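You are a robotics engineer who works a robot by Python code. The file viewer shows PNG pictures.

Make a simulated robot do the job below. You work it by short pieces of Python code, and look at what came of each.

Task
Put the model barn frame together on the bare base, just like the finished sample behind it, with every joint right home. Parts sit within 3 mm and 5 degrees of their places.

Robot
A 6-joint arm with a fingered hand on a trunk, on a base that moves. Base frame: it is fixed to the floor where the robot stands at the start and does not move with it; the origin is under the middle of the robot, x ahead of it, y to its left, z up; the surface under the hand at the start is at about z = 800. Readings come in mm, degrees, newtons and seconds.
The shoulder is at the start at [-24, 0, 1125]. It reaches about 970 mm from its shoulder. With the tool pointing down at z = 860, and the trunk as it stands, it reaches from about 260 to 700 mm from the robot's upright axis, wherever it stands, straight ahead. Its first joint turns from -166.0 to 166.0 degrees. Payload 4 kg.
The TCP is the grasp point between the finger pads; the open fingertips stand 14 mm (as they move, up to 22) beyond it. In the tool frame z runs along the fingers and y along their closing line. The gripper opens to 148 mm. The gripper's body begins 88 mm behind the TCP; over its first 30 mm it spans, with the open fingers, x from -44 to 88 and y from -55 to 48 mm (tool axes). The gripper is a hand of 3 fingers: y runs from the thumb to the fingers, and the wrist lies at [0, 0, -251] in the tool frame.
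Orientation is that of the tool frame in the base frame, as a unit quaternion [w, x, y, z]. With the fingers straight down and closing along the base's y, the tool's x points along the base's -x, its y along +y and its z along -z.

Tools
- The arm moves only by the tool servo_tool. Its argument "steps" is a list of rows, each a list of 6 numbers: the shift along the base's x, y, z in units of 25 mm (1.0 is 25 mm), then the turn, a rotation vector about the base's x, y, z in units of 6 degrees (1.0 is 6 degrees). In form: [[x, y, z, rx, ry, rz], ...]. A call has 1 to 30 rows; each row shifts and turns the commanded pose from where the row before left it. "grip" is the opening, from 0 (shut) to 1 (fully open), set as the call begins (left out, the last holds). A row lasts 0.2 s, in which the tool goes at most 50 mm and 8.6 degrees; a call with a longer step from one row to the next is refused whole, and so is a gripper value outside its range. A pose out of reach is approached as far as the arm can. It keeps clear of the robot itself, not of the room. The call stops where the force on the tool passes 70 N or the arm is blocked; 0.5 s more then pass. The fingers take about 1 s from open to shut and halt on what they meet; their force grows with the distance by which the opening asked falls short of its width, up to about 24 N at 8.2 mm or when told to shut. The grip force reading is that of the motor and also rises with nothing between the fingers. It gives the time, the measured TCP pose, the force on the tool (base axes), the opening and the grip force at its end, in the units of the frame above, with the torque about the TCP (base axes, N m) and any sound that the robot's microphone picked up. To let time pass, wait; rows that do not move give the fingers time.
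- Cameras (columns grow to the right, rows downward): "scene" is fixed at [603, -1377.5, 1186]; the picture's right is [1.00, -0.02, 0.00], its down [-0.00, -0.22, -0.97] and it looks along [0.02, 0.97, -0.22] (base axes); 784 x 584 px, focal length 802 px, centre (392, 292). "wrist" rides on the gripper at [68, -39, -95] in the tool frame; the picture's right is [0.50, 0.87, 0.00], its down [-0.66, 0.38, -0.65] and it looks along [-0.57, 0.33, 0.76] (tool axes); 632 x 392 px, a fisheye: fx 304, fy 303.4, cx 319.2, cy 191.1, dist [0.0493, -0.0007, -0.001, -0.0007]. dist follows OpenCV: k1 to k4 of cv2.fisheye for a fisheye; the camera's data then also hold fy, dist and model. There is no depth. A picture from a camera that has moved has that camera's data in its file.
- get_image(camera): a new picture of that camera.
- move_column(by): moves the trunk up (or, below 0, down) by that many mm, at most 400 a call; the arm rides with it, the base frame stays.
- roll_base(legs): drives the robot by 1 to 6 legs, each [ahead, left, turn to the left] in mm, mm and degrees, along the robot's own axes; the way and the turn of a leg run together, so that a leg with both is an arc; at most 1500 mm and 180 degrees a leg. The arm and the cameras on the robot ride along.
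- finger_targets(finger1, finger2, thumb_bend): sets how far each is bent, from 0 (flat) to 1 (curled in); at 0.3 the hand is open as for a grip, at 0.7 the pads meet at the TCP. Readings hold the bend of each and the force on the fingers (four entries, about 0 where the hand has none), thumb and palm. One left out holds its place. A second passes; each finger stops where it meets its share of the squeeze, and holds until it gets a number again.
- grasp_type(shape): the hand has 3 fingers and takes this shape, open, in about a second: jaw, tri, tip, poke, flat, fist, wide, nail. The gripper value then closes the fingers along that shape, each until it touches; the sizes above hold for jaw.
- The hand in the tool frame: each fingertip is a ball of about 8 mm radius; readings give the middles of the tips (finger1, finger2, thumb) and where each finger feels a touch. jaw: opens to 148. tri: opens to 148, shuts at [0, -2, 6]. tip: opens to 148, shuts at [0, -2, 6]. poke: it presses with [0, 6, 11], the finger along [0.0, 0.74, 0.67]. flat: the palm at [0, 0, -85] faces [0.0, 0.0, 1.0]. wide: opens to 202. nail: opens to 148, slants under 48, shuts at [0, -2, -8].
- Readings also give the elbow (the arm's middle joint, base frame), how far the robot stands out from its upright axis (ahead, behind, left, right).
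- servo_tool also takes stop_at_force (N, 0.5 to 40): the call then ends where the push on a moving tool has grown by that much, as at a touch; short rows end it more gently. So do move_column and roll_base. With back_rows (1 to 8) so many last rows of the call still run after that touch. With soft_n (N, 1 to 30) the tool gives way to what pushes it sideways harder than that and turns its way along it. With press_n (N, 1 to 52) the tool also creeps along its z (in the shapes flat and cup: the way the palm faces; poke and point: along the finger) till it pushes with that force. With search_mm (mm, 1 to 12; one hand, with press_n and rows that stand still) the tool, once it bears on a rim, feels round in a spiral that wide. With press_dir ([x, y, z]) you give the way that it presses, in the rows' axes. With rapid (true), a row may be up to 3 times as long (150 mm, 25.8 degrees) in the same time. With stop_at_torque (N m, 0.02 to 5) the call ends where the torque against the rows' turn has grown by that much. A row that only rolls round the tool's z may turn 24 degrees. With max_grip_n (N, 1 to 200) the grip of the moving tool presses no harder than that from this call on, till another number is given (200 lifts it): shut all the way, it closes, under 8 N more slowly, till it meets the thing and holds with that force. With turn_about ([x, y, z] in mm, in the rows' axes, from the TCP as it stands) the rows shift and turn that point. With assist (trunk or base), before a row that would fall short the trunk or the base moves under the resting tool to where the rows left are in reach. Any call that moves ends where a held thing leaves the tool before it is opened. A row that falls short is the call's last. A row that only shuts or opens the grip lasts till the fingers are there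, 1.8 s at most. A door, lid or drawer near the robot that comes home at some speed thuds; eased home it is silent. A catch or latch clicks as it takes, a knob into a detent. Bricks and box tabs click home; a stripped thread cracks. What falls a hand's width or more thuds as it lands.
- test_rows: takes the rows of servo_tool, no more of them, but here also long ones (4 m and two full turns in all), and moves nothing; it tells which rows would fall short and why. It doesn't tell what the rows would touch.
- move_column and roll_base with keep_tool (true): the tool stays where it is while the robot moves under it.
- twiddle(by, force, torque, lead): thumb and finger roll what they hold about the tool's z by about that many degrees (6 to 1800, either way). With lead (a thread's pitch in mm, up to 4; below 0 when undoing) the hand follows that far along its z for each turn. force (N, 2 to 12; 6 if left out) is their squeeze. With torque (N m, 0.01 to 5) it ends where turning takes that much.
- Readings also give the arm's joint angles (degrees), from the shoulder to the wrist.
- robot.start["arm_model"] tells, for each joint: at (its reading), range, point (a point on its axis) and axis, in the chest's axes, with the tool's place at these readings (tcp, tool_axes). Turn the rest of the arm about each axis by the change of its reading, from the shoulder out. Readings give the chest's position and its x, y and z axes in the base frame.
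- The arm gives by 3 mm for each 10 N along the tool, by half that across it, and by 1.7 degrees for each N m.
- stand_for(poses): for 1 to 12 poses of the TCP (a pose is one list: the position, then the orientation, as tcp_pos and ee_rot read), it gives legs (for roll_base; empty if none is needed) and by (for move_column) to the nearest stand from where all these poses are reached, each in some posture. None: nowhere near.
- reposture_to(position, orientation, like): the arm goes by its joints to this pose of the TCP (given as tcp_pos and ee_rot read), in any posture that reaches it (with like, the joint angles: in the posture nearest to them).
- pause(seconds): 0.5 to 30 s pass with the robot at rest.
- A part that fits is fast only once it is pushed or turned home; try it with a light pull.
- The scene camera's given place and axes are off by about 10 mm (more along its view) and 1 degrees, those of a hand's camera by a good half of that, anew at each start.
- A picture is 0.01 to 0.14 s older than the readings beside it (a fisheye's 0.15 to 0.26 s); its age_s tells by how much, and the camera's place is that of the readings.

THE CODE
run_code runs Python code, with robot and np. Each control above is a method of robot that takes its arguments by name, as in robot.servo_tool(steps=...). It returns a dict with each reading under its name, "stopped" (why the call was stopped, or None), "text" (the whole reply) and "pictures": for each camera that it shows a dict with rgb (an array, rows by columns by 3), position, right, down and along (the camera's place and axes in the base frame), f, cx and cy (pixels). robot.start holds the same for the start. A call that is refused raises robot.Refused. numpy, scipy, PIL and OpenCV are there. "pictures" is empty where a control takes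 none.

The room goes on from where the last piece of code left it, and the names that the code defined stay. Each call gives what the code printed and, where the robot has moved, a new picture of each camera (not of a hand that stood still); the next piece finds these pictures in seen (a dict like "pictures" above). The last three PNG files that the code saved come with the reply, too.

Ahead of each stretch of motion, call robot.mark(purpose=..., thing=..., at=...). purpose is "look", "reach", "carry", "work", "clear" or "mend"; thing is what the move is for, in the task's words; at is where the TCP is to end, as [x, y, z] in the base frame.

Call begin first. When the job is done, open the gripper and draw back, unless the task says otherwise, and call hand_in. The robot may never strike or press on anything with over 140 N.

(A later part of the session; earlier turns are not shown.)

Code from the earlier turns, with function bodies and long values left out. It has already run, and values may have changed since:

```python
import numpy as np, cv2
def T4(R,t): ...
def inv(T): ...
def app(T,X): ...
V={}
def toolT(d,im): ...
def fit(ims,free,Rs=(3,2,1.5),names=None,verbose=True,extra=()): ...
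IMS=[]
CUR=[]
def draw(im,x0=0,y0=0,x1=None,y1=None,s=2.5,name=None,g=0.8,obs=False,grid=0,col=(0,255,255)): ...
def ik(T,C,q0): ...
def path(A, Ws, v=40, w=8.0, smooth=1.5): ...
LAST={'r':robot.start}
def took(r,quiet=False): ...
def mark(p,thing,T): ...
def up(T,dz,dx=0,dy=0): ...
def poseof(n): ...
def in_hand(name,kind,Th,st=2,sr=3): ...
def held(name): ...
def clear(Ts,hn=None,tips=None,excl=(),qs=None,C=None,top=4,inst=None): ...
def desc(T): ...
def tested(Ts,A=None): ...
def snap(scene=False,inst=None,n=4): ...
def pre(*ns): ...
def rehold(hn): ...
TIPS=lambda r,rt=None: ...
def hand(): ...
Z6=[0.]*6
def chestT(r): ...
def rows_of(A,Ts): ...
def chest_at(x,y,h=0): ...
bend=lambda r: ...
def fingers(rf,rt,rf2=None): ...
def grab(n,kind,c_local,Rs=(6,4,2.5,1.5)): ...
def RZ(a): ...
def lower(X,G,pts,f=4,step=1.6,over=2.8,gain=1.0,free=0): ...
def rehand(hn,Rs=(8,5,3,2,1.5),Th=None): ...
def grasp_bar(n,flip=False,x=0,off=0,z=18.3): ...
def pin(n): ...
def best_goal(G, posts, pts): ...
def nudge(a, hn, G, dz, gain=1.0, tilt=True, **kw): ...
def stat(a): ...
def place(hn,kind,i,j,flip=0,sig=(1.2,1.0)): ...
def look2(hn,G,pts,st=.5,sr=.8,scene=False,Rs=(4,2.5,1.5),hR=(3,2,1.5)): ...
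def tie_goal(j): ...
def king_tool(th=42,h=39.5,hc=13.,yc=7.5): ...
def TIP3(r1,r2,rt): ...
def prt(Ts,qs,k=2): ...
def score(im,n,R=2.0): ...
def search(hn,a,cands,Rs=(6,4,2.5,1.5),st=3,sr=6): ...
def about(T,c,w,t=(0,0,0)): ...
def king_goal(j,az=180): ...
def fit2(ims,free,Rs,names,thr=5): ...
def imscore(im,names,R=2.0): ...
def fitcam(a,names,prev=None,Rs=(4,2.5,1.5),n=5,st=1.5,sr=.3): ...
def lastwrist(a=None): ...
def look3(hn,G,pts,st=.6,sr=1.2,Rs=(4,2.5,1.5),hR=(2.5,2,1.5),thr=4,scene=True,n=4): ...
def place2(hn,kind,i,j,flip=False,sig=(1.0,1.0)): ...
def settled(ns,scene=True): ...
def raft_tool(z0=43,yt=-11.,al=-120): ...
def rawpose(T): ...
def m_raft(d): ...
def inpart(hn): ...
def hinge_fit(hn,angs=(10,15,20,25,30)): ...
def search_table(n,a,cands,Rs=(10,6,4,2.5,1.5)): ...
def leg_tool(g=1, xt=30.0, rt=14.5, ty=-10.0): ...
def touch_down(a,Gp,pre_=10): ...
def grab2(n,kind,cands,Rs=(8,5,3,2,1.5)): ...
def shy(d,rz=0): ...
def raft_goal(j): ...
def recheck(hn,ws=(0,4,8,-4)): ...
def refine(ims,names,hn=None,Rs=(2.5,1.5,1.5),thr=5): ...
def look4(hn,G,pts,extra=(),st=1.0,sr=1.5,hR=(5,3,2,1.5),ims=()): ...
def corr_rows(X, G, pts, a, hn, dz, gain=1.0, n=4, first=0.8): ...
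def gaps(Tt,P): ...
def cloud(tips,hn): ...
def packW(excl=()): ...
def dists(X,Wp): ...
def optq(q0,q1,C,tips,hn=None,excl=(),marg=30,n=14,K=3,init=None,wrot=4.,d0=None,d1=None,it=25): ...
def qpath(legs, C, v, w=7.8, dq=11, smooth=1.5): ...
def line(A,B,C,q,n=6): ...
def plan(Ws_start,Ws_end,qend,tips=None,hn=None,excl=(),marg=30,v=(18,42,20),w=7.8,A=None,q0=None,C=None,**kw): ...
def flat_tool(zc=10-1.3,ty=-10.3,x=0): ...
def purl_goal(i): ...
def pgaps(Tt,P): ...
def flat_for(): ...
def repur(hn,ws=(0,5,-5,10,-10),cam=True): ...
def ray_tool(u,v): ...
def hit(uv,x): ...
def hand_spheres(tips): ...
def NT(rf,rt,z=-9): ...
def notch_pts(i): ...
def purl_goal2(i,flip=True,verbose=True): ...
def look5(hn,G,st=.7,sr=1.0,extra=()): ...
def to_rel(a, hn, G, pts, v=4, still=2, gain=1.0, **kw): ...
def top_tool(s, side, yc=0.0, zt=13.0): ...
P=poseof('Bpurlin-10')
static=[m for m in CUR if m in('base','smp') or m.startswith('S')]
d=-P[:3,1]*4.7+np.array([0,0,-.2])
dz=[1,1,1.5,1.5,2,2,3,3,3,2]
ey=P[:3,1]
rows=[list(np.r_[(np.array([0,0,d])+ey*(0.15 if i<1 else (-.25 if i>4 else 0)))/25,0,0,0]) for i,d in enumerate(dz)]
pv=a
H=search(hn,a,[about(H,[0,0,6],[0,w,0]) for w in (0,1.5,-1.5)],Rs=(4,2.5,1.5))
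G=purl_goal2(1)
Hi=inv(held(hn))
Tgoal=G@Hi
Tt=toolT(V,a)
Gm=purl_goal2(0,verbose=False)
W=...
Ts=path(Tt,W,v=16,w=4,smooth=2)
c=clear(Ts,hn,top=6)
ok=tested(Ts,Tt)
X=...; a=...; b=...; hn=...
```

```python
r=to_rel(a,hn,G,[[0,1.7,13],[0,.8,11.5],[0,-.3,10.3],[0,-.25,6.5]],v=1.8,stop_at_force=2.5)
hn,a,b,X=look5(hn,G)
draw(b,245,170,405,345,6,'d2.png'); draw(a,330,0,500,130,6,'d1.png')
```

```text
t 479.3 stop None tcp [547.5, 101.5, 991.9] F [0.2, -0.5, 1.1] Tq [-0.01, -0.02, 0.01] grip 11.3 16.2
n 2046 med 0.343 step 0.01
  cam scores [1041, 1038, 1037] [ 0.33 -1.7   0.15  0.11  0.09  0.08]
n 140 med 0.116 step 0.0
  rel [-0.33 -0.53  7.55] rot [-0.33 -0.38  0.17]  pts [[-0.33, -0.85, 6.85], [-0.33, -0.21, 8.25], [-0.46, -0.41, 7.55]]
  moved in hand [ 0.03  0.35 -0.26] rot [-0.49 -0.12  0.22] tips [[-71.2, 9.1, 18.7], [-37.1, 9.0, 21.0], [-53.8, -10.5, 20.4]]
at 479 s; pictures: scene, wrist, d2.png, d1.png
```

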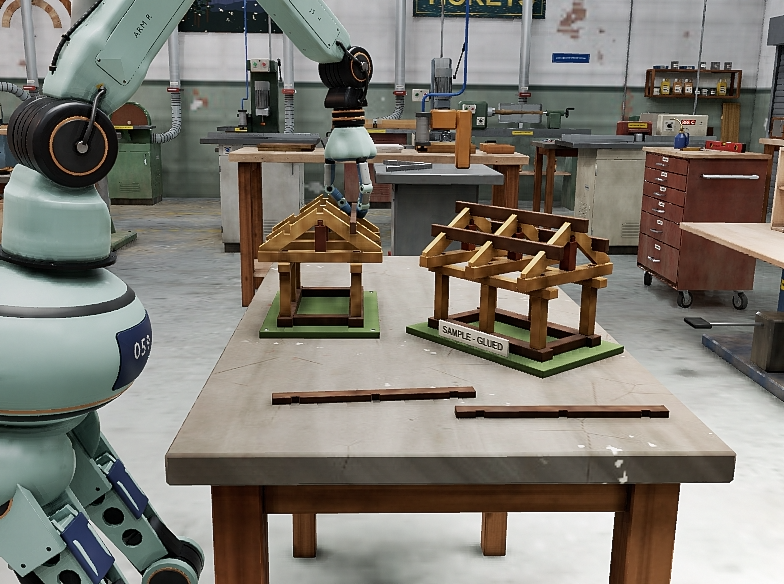

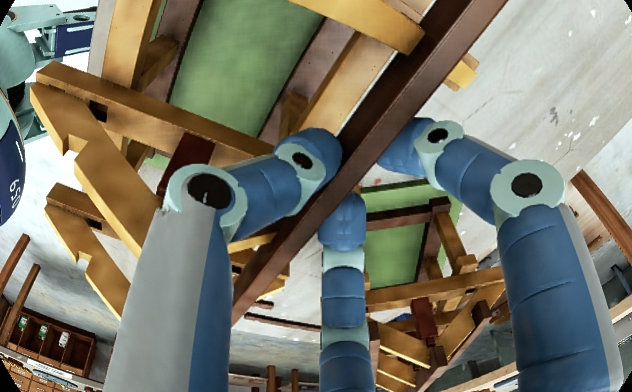

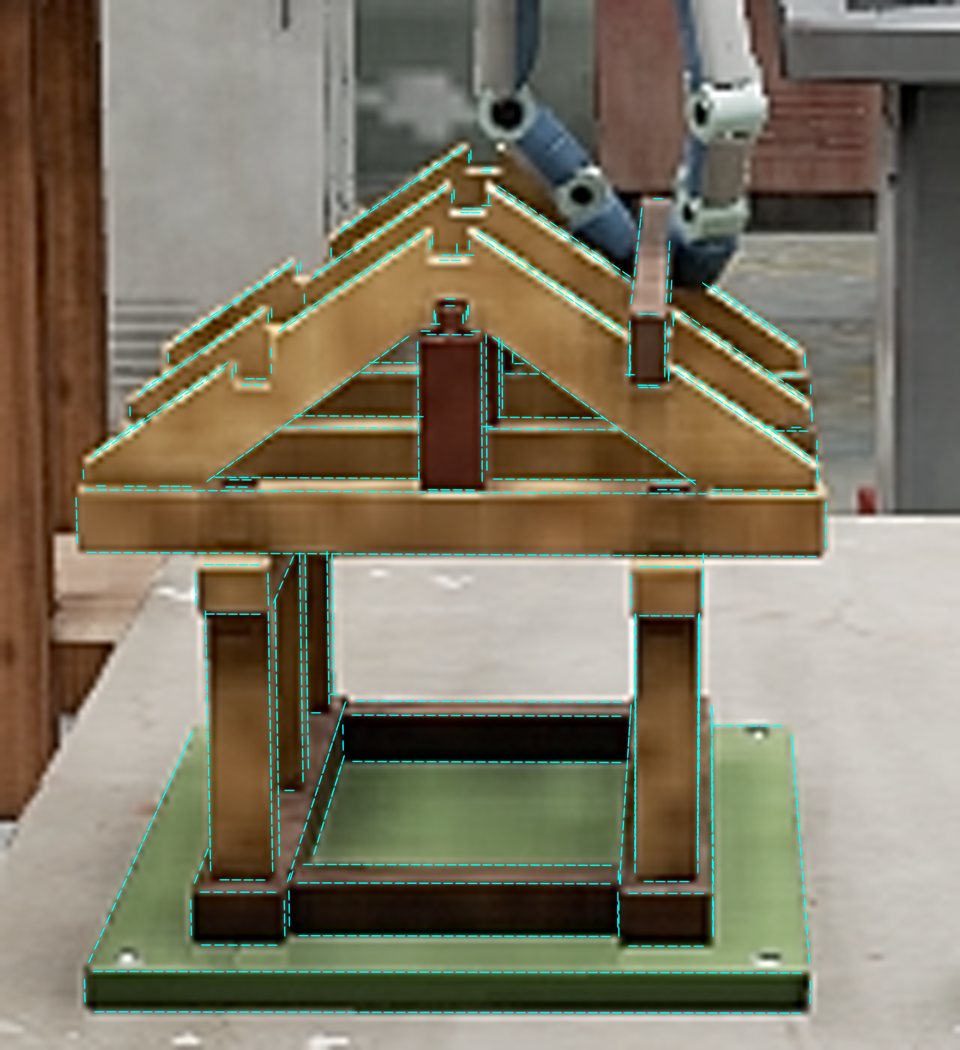

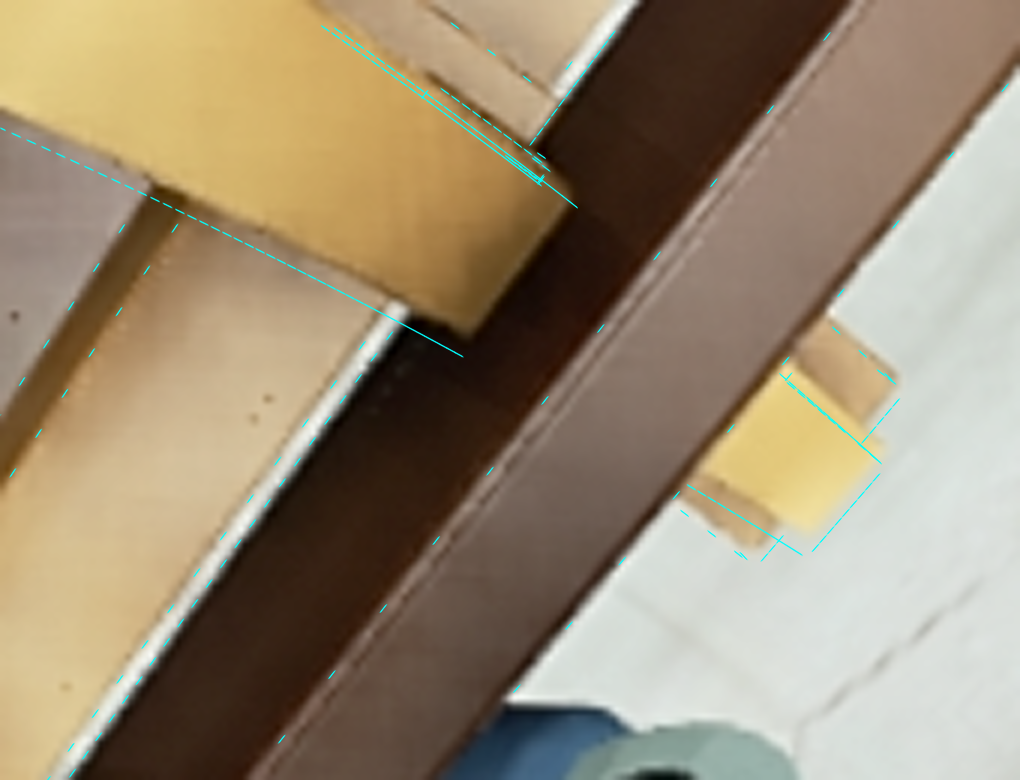

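```python
r=to_rel(a,hn,G,[[-.4,-.2,5],[-.4,-.1,.6]],v=1,stop_at_force=2,gain=.8)
hn,a,b,X=look5(hn,G); print(LAST['r'].get('mean force'))
draw(b,245,170,405,345,6,'d2.png'); draw(a,330,0,500,130,6,'d1.png')
```

```text
t 481.4 stop stopped in row 8: the force on the tool changed by as much as was asked; the commanded pose now lies on the row's line, as far along as the tool got tcp [547.9, 101.6, 988.4] F [-0.9, 0.2, -0.7] Tq [-0.01, 0.0, -0.01] grip 11.1 16.3
n 2081 med 0.308 step 0.011
  cam scores [1139, 1133, 1120] [ 0.55 -1.22  1.14  0.05  0.03  0.03]
n 125 med 0.143 step 0.001
  rel [-0.29  0.42  3.04] rot [-0.54 -0.06  0.03]  pts [[-0.29, 0.36, 2.94], [-0.29, 0.48, 3.14], [-0.31, 0.61, 3.04]]
  moved in hand [-0.07 -0.04  0.06] rot [-0.24 -0.2  -0.14] tips [[-71.0, 10.1, 14.8], [-36.8, 10.0, 16.8], [-53.6, -9.6, 16.4]]
None
at 481 s; pictures: scene, wrist, d2.png, d1.png
```

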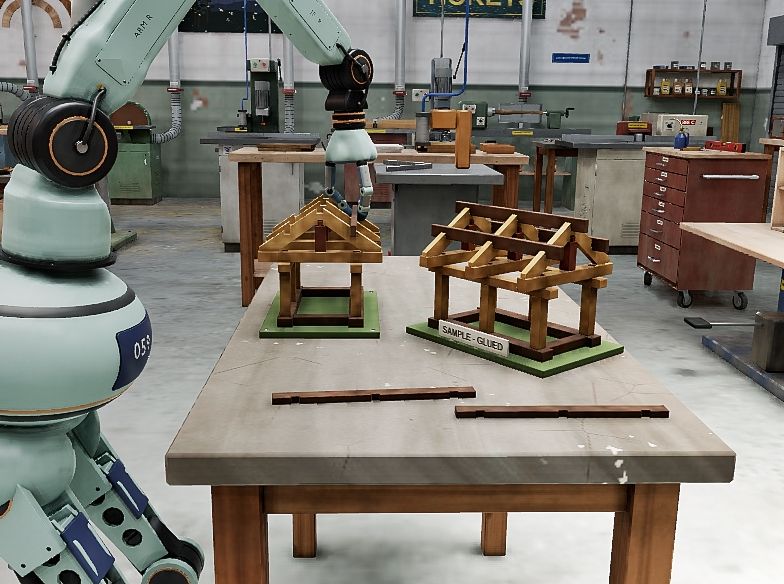

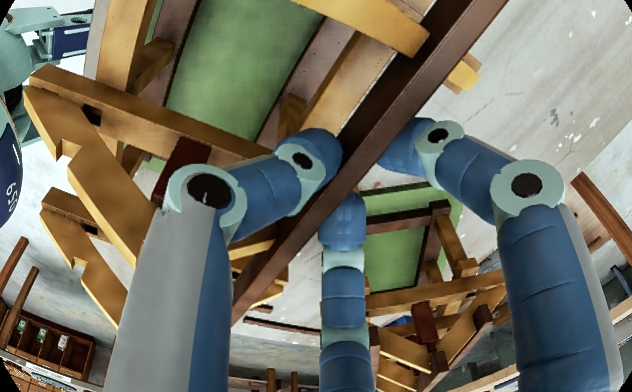

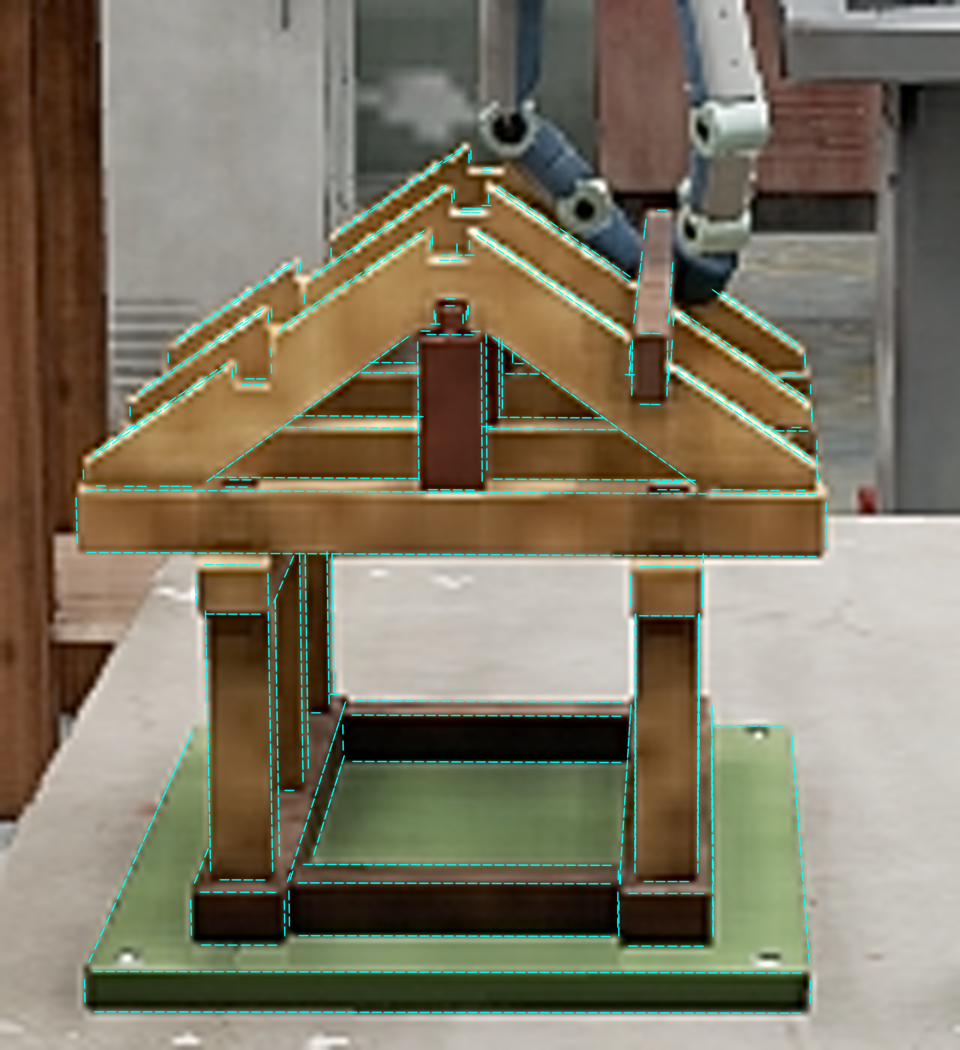

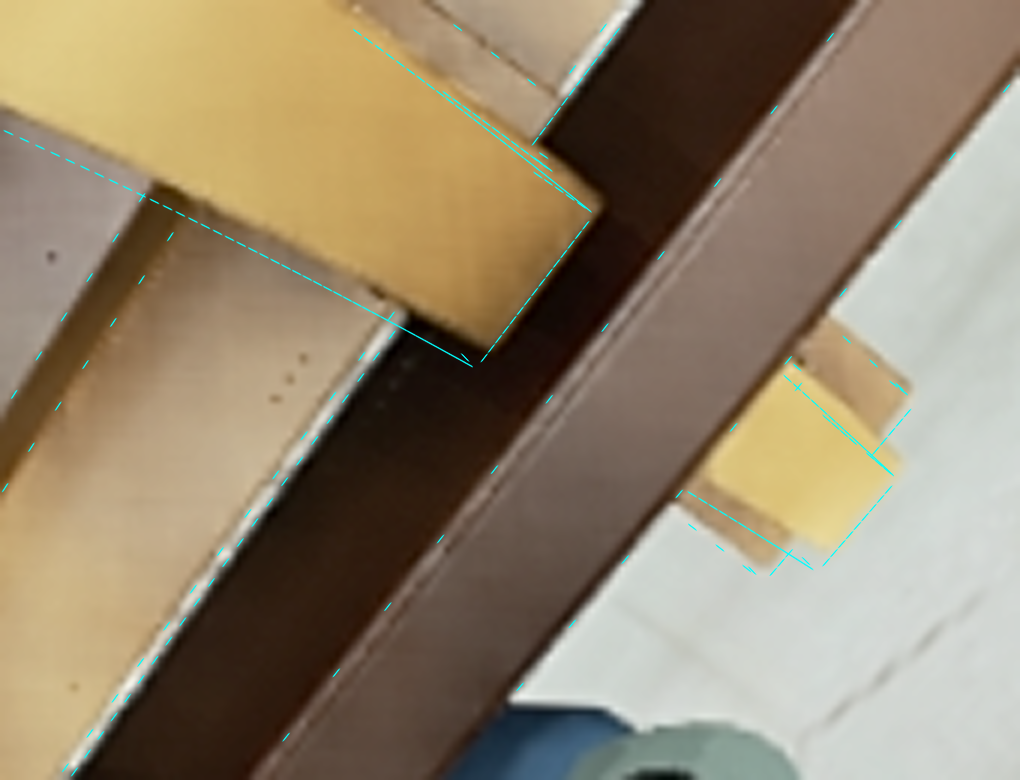

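```python
ws=[im for im in IMS if im['cam']=='wrist'][-6:] if isinstance(IMS,list) else None
print([w['id'] for w in ws])
draw(ws[-3],385,0,445,60,16,'d1.png'); draw(ws[-4],385,0,445,60,16,'d2.png'); draw(ws[-3],240,170,310,240,14,'d3.png')
print({k:round(V[k],2) for k in V if k.startswith('u_') or k.startswith('r_')})
```

```text
[271, 273, 275, 277, 279, 281]
{'u_l': np.float64(270.08), 'u_nw': np.float64(10.25), 'u_nd': 4.0, 'u_h': 20.0, 'u_t': 10.0, 'r_t': np.float64(10.0), 'r_k': np.float64(0.68), 'r_top': np.float64(75.81), 'r_bot': np.float64(50.94), 'r_nw': np.float64(10.74), 'r_px': np.float64(54.89), 'r_fw': np.float64(9.11), 'r_end': np.float64(102.0), 'r_sw': np.float64(8.75), 'r_nz': np.float64(63.83), 'r_pz': np.float64(28.8), 'r_fl': np.float64(12.0), 'r_sz': np.float64(53.03), 'r_kb': np.float64(0.73), 'r_seat': np.float64(44.03)}
at 481 s; pictures: d1.png, d2.png, d3.png
```

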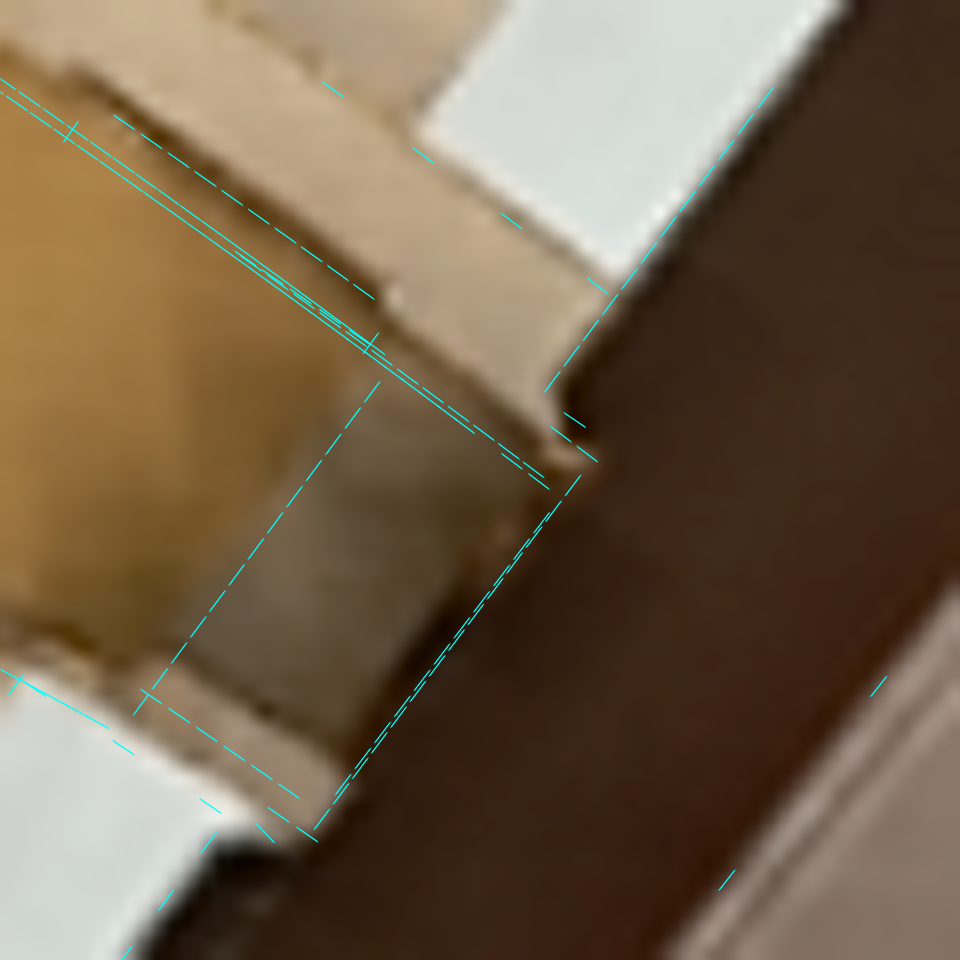

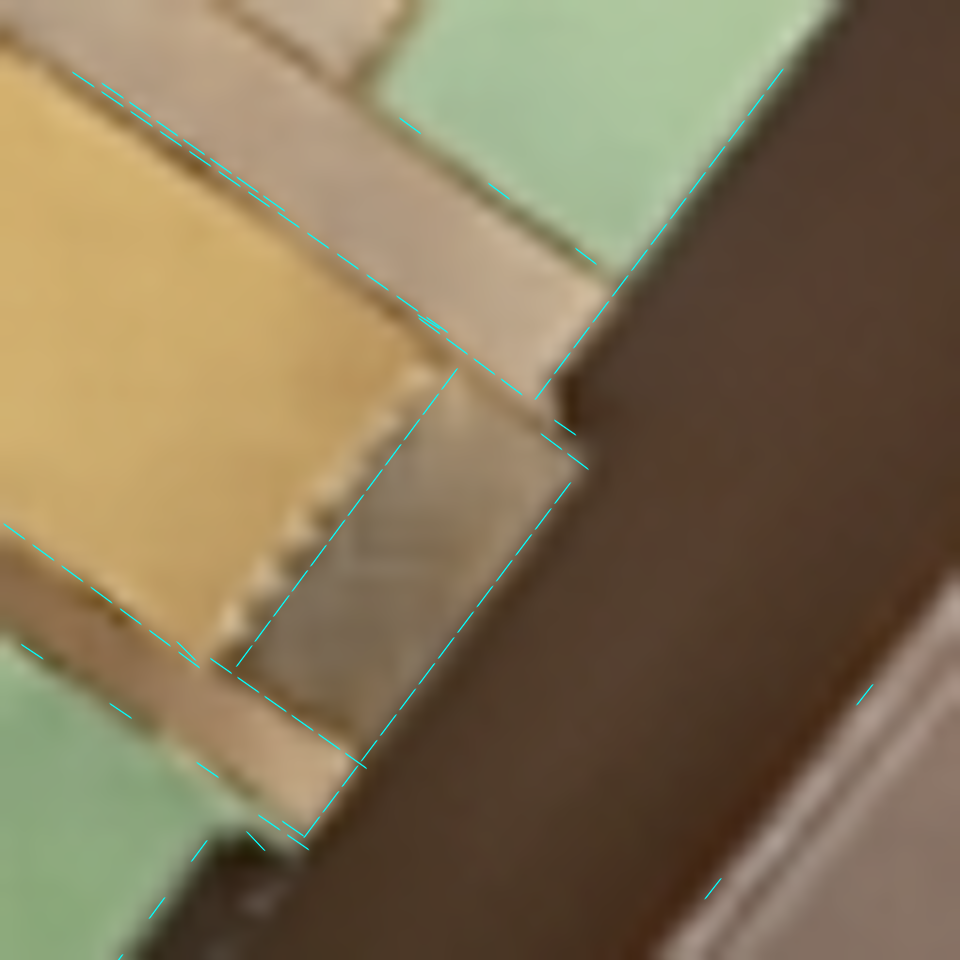

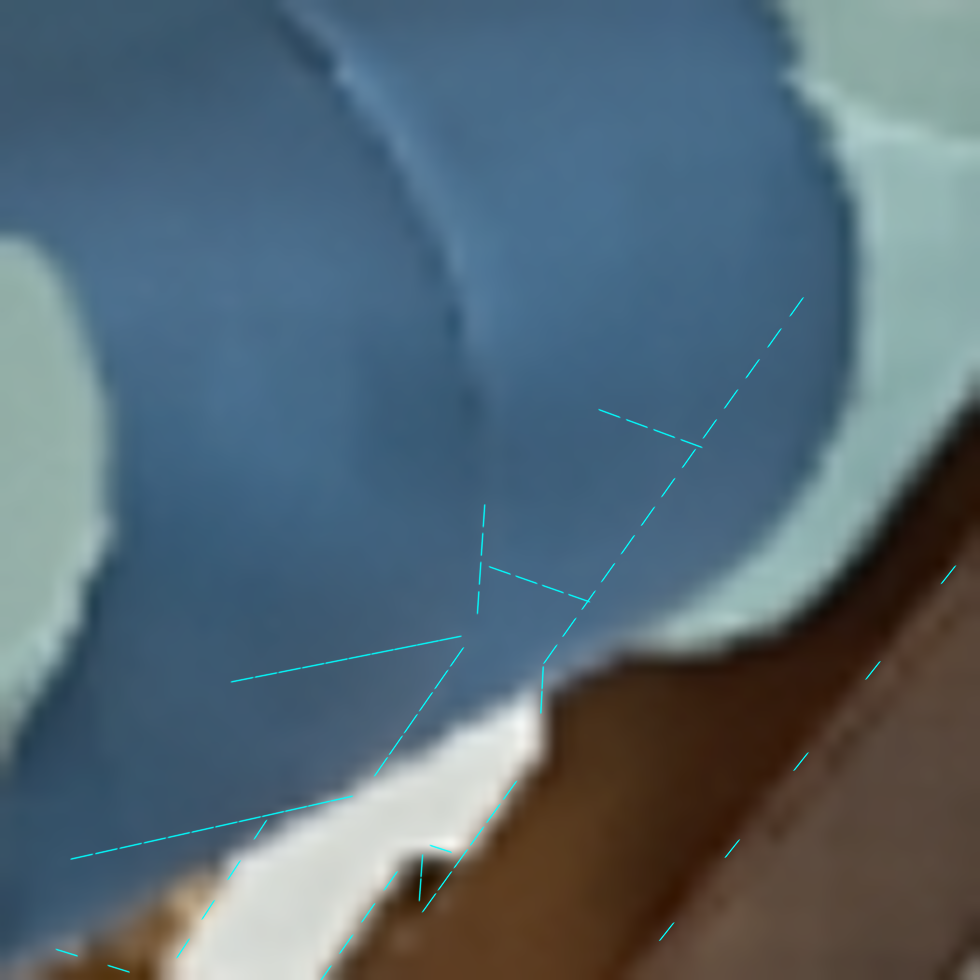

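```python
mark('work','purlin',G@inv(held(hn)))
r=to_rel(a,hn,G,[[-.95,0.05,3.0],[-.95,0,0]],v=.8,stop_at_force=3,gain=.3)
hn,a,b,X=look5(hn,G); print(LAST['r'].get('mean force'))
draw(b,245,170,405,345,6,'d2.png'); draw(a,330,0,500,130,6,'d1.png')
```

```text
t 482.9 stop None tcp [548.4, 102.7, 984.5] F [-0.4, 0.6, 0.4] Tq [-0.06, -0.01, 0.02] grip 11.1 16.1
n 2088 med 0.332 step 0.008
  cam scores [1100, 1086, 1082] [-0.03 -1.07 -0.31  0.08  0.04  0.04]
n 130 med 0.19 step 0.003
  rel [-0.63  0.48  1.03] rot [-0.9  -0.9   0.02]  pts [[-0.62, 0.43, -0.63], [-0.65, 0.53, 2.68], [-0.95, 0.79, 1.02]]
  moved in hand [-0.11  0.05  0.51] rot [-0.39 -0.81 -0.02] tips [[-71.2, 10.1, 12.2], [-37.1, 10.0, 14.2], [-53.8, -9.6, 13.8]]
[0.11, -0.01, 0.22]
at 483 s; pictures: scene, wrist, d2.png, d1.png
```

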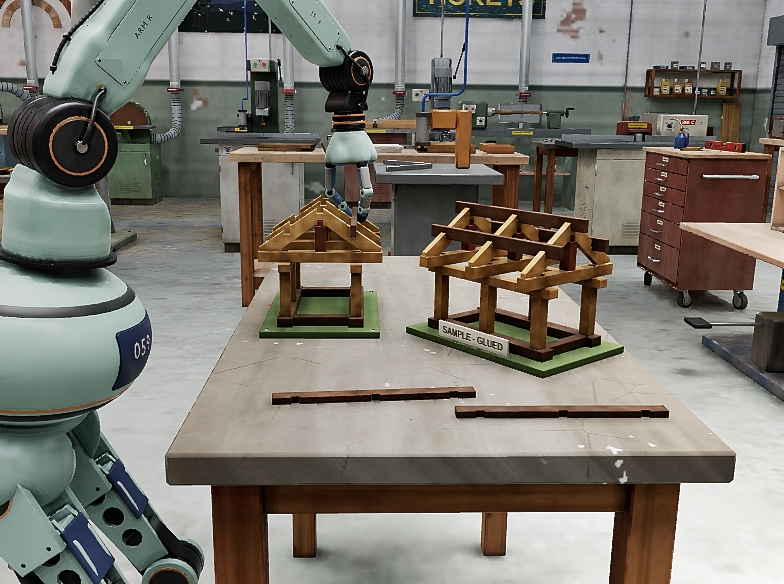

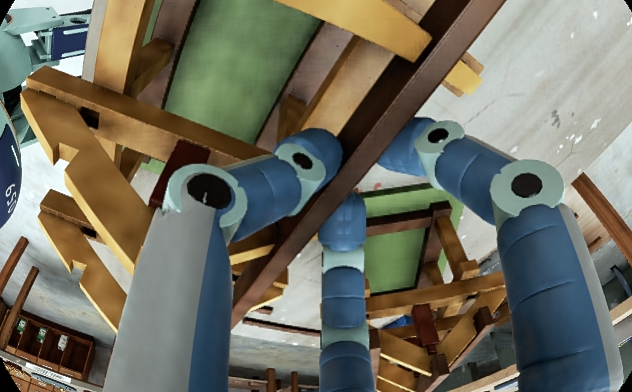

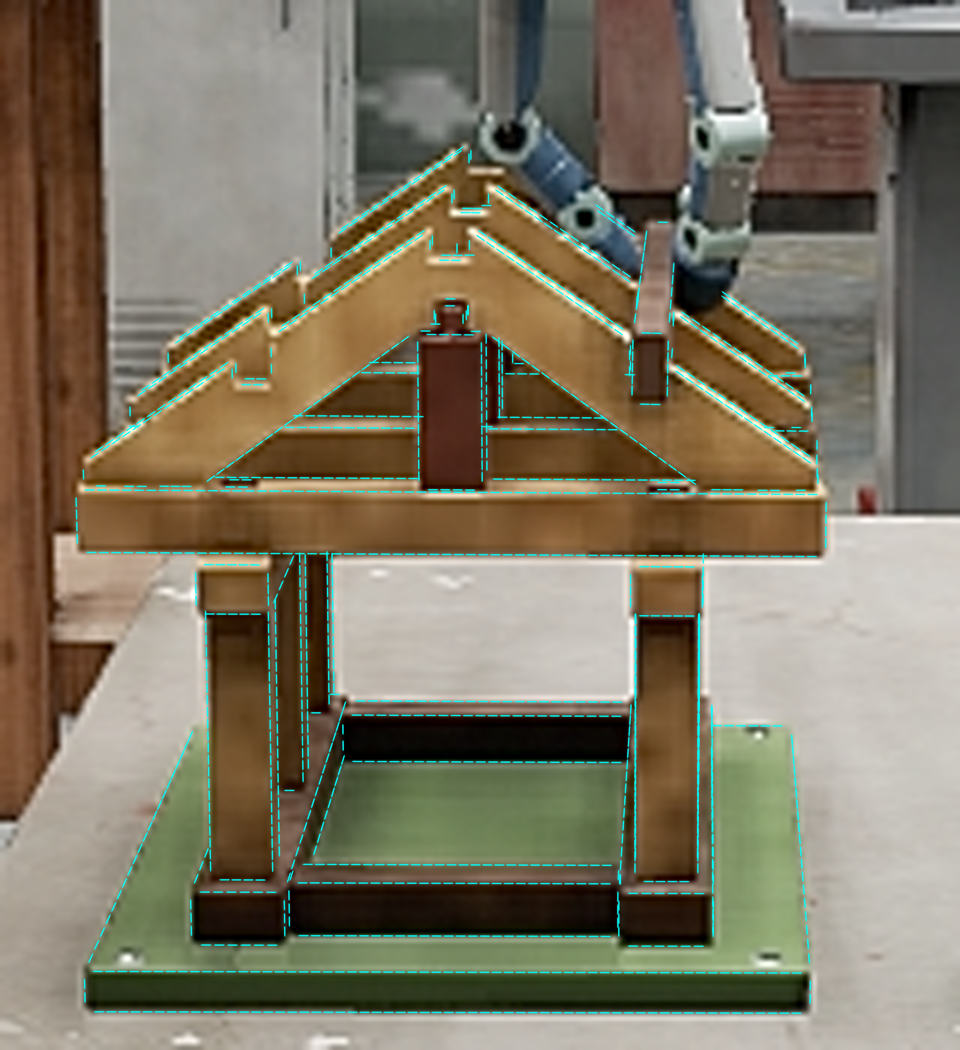

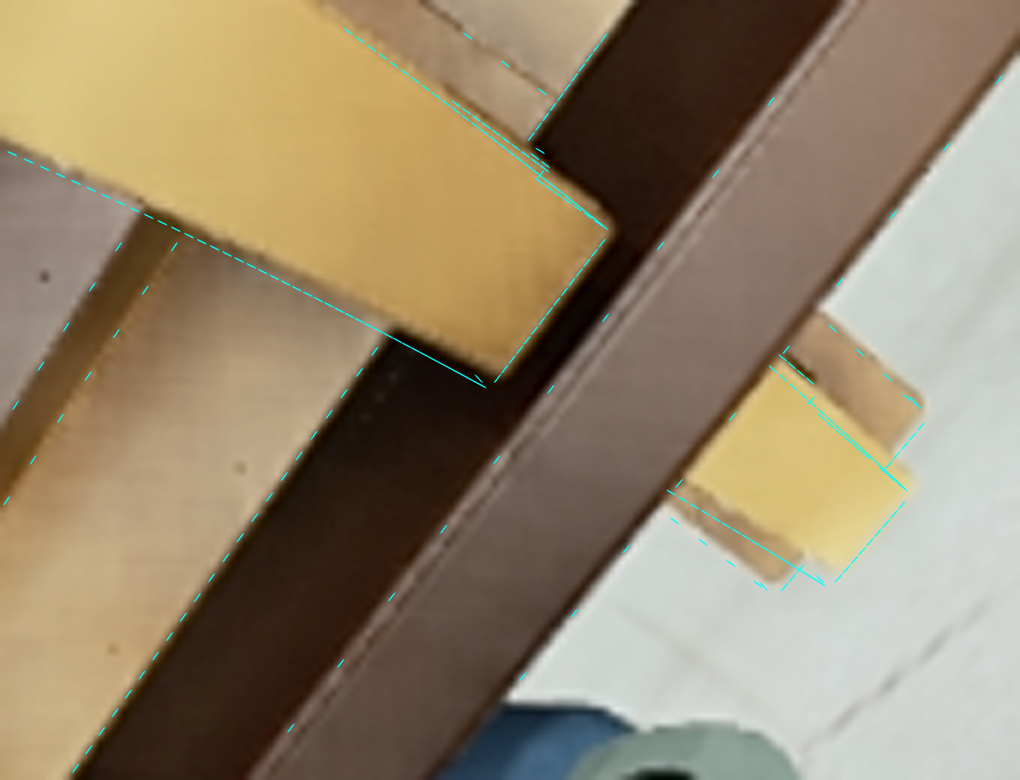

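```python
r=to_rel(a,hn,G,[[.45,0.2,.7]],v=.35,stop_at_force=3,gain=.8)
hn,a,b,X=look5(hn,G); print(LAST['r'].get('mean force'))
draw(b,245,170,405,345,6,'d2.png'); draw(a,330,0,500,130,6,'d1.png')
```

```text
t 484.5 stop None tcp [547.8, 101.5, 984.4] F [-0.5, -0.5, -1.0] Tq [-0.02, -0.01, -0.01] grip 11.1 16.4
n 2154 med 0.341 step 0.007
  cam scores [1096, 1096, 1096] [ 0.44 -1.71 -0.17  0.    0.14  0.04]
n 122 med 0.162 step 0.009
  rel [-0.78  0.12 -0.02] rot [0.38 0.3  0.1 ]  pts [[-0.78, -0.07, 0.54], [-0.79, 0.31, -0.58], [-0.68, -0.01, -0.02]]
  moved in hand [-0.42  0.   -0.12] rot [0.24 0.26 0.05] tips [[-70.7, 9.5, 12.6], [-36.6, 9.4, 14.1], [-53.3, -10.2, 13.6]]
[0.45, 0.54, 0.43]
at 485 s; pictures: scene, wrist, d2.png, d1.png
```

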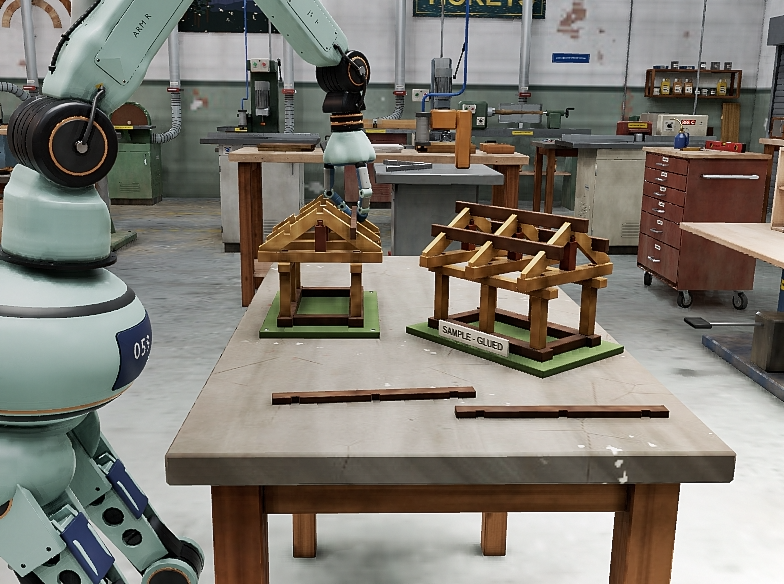

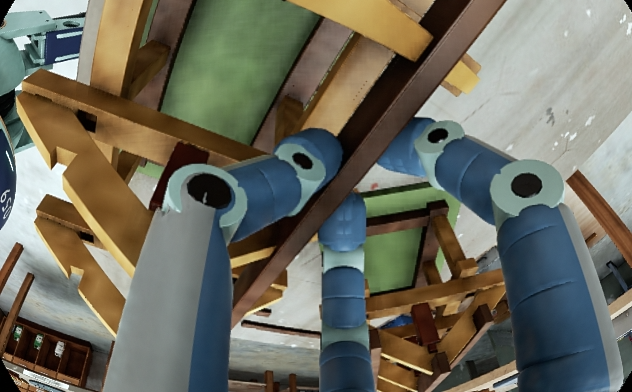

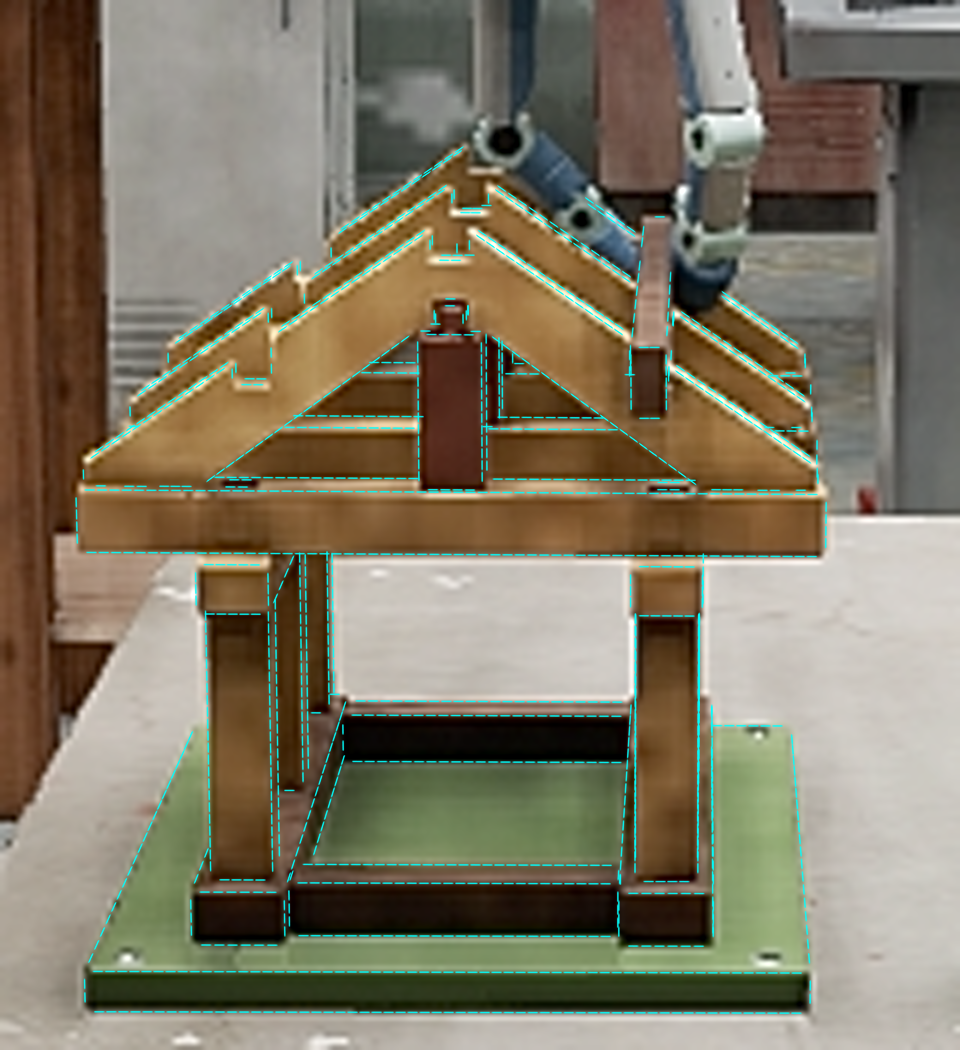

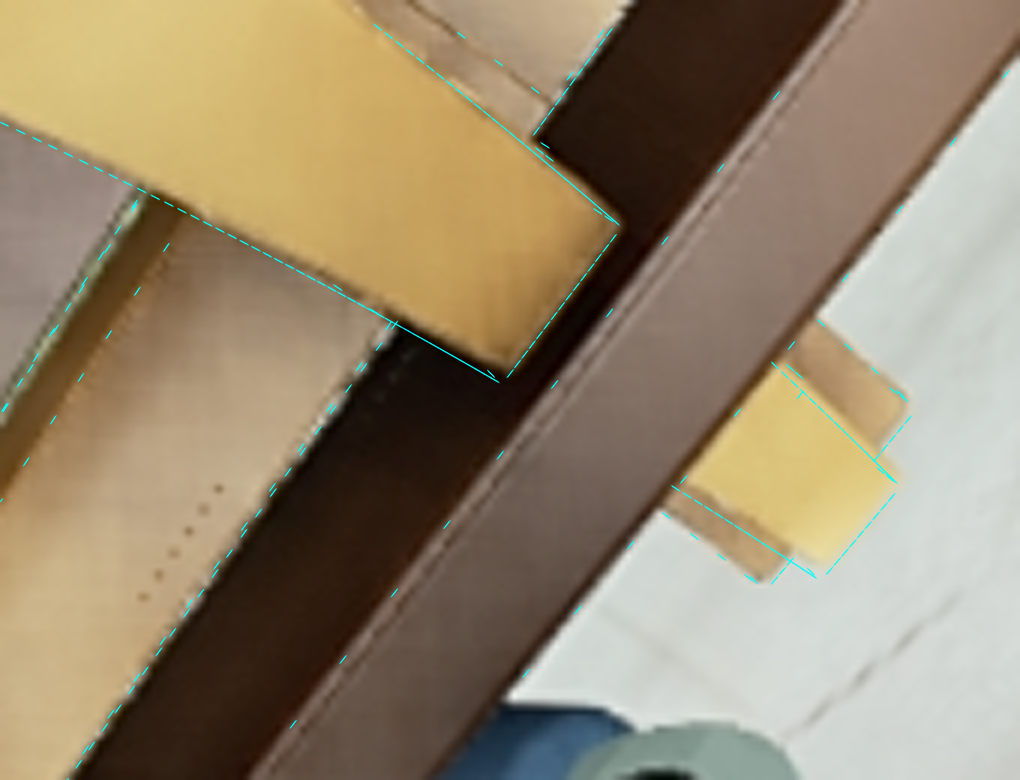

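```python
clear([toolT(V,a)],tips=TIPS(29,22),excl=[hn])
mark('clear','purlin',up(toolT(V,a),50))
r=fingers(29,22)
pv=a; nfar=place2(hn,'purlin',1,0,flip=True); a,b=snap(True); fitcam(a,[m for m in CUR if m!=nfar],pv,n=3); refine([a,b],[nfar])
print(desc(inv(G)@poseof(nfar)), app(inv(G)@poseof(nfar),[[-105,0,0],[105,0,0]]).round(2).tolist())
draw(b,245,170,405,345,6,'d2.png'); draw(a,100,0,560,392,2.2,'d1.png')
```

```text
clear: Braft01-f12 12.2 @0, Braft00-f22 13.1 @0, Btie00-f22 33.8 @0, Btie01-f12 34.4 @0
t 485.7 stop None tcp [547.8, 101.4, 984.6] F [0.1, -0.6, 1.4] Tq [0.0, -0.02, -0.02] grip 30.8 0.1
  bend [0.58, 0.58, 0.61] forces [0.0, 0.0, 0.0, 0.0, 0.0, 0.0] tips [[26.0, 15.1, 6.1], [-27.6, 14.4, 6.2], [-0.2, -23.0, 6.3]] touch None
n 2079 med 0.348 step 0.017
  cam scores [1007, 997, 993] [ 0.46 -1.34 -0.15  0.04  0.15  0.06]
n 5249 med 0.206 step 0.066
n 5228 med 0.201 step 0.012
   Bpurlin10 [-0.36 -0.27 -0.24  0.33  0.11 -0.13] [0.56, 0.11, 0.24, 0.4, 0.12, 0.06]
[-0.06 -0.19 -0.25] rot [-0.33 -0.11  0.1 ] [[-105.06, -0.38, -0.45], [104.94, -0.0, -0.05]]
at 486 s; pictures: scene, wrist, d2.png, d1.png
```

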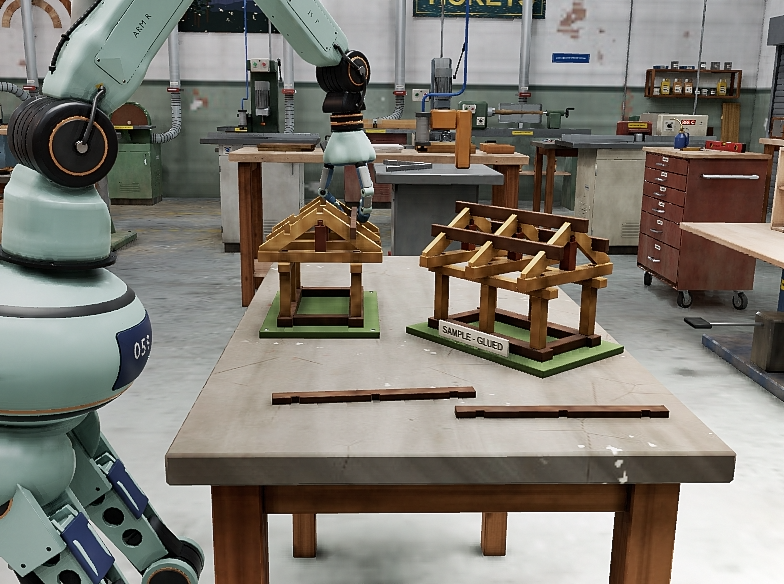

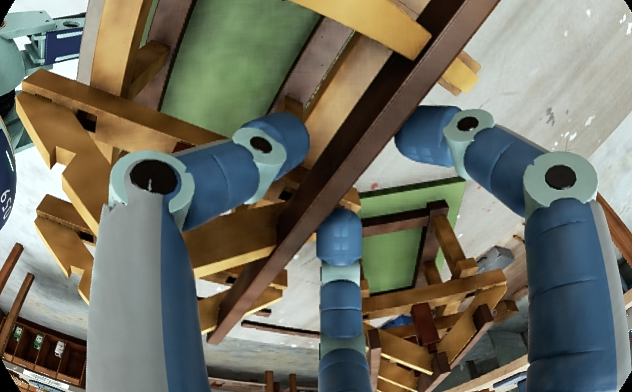

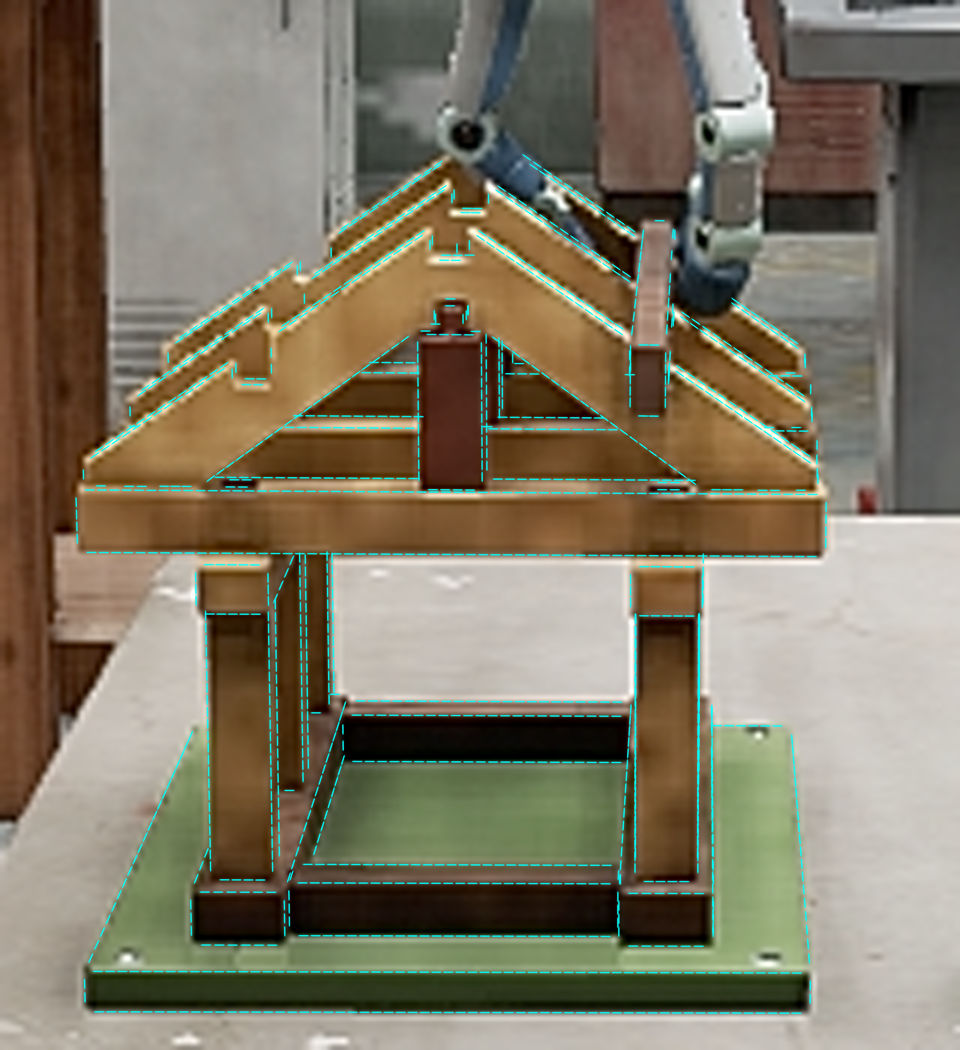

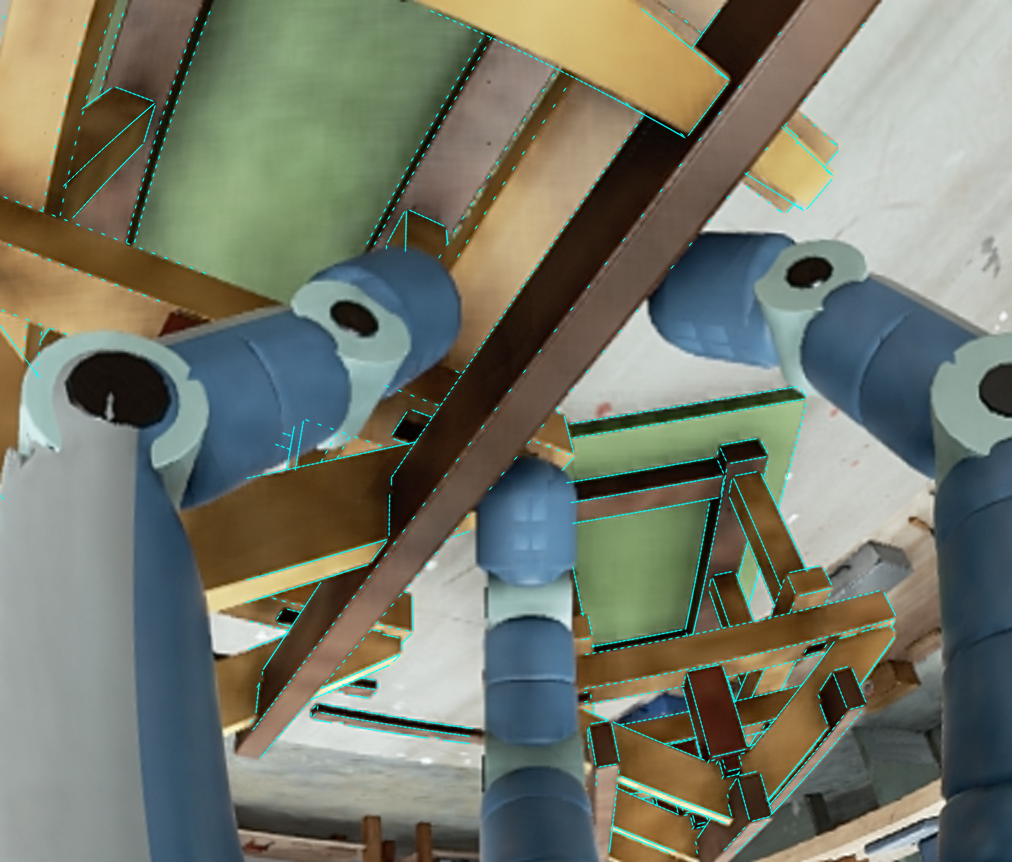

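```python
C=chestT(LAST['r']); U='U1'; PU=poseof(U); print(desc(PU))
Tp=PU@flat_tool(10-8.6,ty=-1); print(desc(Tp)); qp,e=ik(Tp,C,np.array([18,38,0,110,6,25,60.])); print(qp.round(),e)
Hexp=inv(flat_tool(10-5.8,ty=6.3)); G0=purl_goal2(0); Tpl=G0@inv(Hexp); print(desc(Tpl))
qpl,e=ik(Tpl,C,np.array([-77,50,0,142,-103,101,12.])); print(qpl.round(),e)
tipsH=NT(17.3,23)
print('tips in part',app(inv(Hexp),tipsH).round(1).tolist())
for dz in (8,4,2,0):
    clear([up(Tpl,dz)],tips=tipsH,top=8,qs=[qpl],C=C)
clear([up(Tpl,2),up(Tpl,2,-10),up(Tpl,2,-30)],tips=NT(30,30),top=8)
print({k:round(float(V[k]),2) for k in V if k.startswith('k_')})
```

```text
[ 596.46 -389.19  804.09] rot [-89.88  -5.54   5.54]
[ 596.29 -387.8   805.09] rot [-179.66  -11.06    0.  ]
[ 19.  39.   0. 110.   6.  24.  58.] 4.456244378690687e-13
  notches [[0.13, -0.06, 4.01], [-0.24, 0.66, 4.0], [0.37, 0.79, 4.0]]
[ 501.67   47.1  1003.64] rot [-69.99  68.16 -68.16]
[ -67.   45.    0.  141. -114.  100.    5.] 4.618770042394895e-13
tips in part [[15.0, -2.7, -4.4], [-15.0, -2.7, -4.4], [0.0, -2.7, 27.2]]
  clear: Braft00-f22 0.6 @0, Bking00-f22 3.7 @0, Btie00-palm 34.9 @0, Braft01-f20 38.0 @0, Braft0-1-f10 38.2 @0, Bking0-1-f10 41.4 @0, Bking01-f20 42.3 @0, Bpurlin10-f21 46.1 @0
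  clear: Bking00-f22 0.2 @0, Braft00-f22 0.6 @0, Btie00-palm 31.0 @0, Braft01-f20 38.0 @0, Braft0-1-f10 38.2 @0, Bking0-1-f10 41.4 @0, Bking01-f20 42.3 @0, Bpurlin10-f22 45.5 @0
  clear: Bking00-f22 -1.3 @0, Braft00-f22 0.6 @0, Btie00-palm 29.0 @0, Braft01-f20 38.0 @0, Braft0-1-f10 38.2 @0, Bking0-1-f10 41.4 @0, Bking01-f20 42.3 @0, Bpurlin10-f22 45.0 @0
  clear: Bking00-f22 -2.5 @0, Braft00-f22 0.6 @0, Btie00-palm 27.0 @0, Braft01-f20 38.0 @0, Braft0-1-f10 38.2 @0, Bking0-1-f10 41.4 @0, Bking01-f20 42.3 @0, Bplate-10-f10 43.3 @0
  clear: Bking00-f22 7.5 @0, Braft00-th2 8.2 @0, Btie00-palm 29.0 @0, Braft01-f20 32.7 @2, Braft0-1-f10 33.6 @0, Bking0-1-f11 37.0 @0, Bking01-f21 38.1 @0, Btie01-f20 40.7 @2
{'k_w': 18.0, 'k_ten': 10.0, 'k_l': 43.98, 'k_bt': 8.0, 'k_bw': 18.0, 'k_b': 13.0, 'k_t': 8.0}
at 486 s; pictures: none, as the robot has not moved
```

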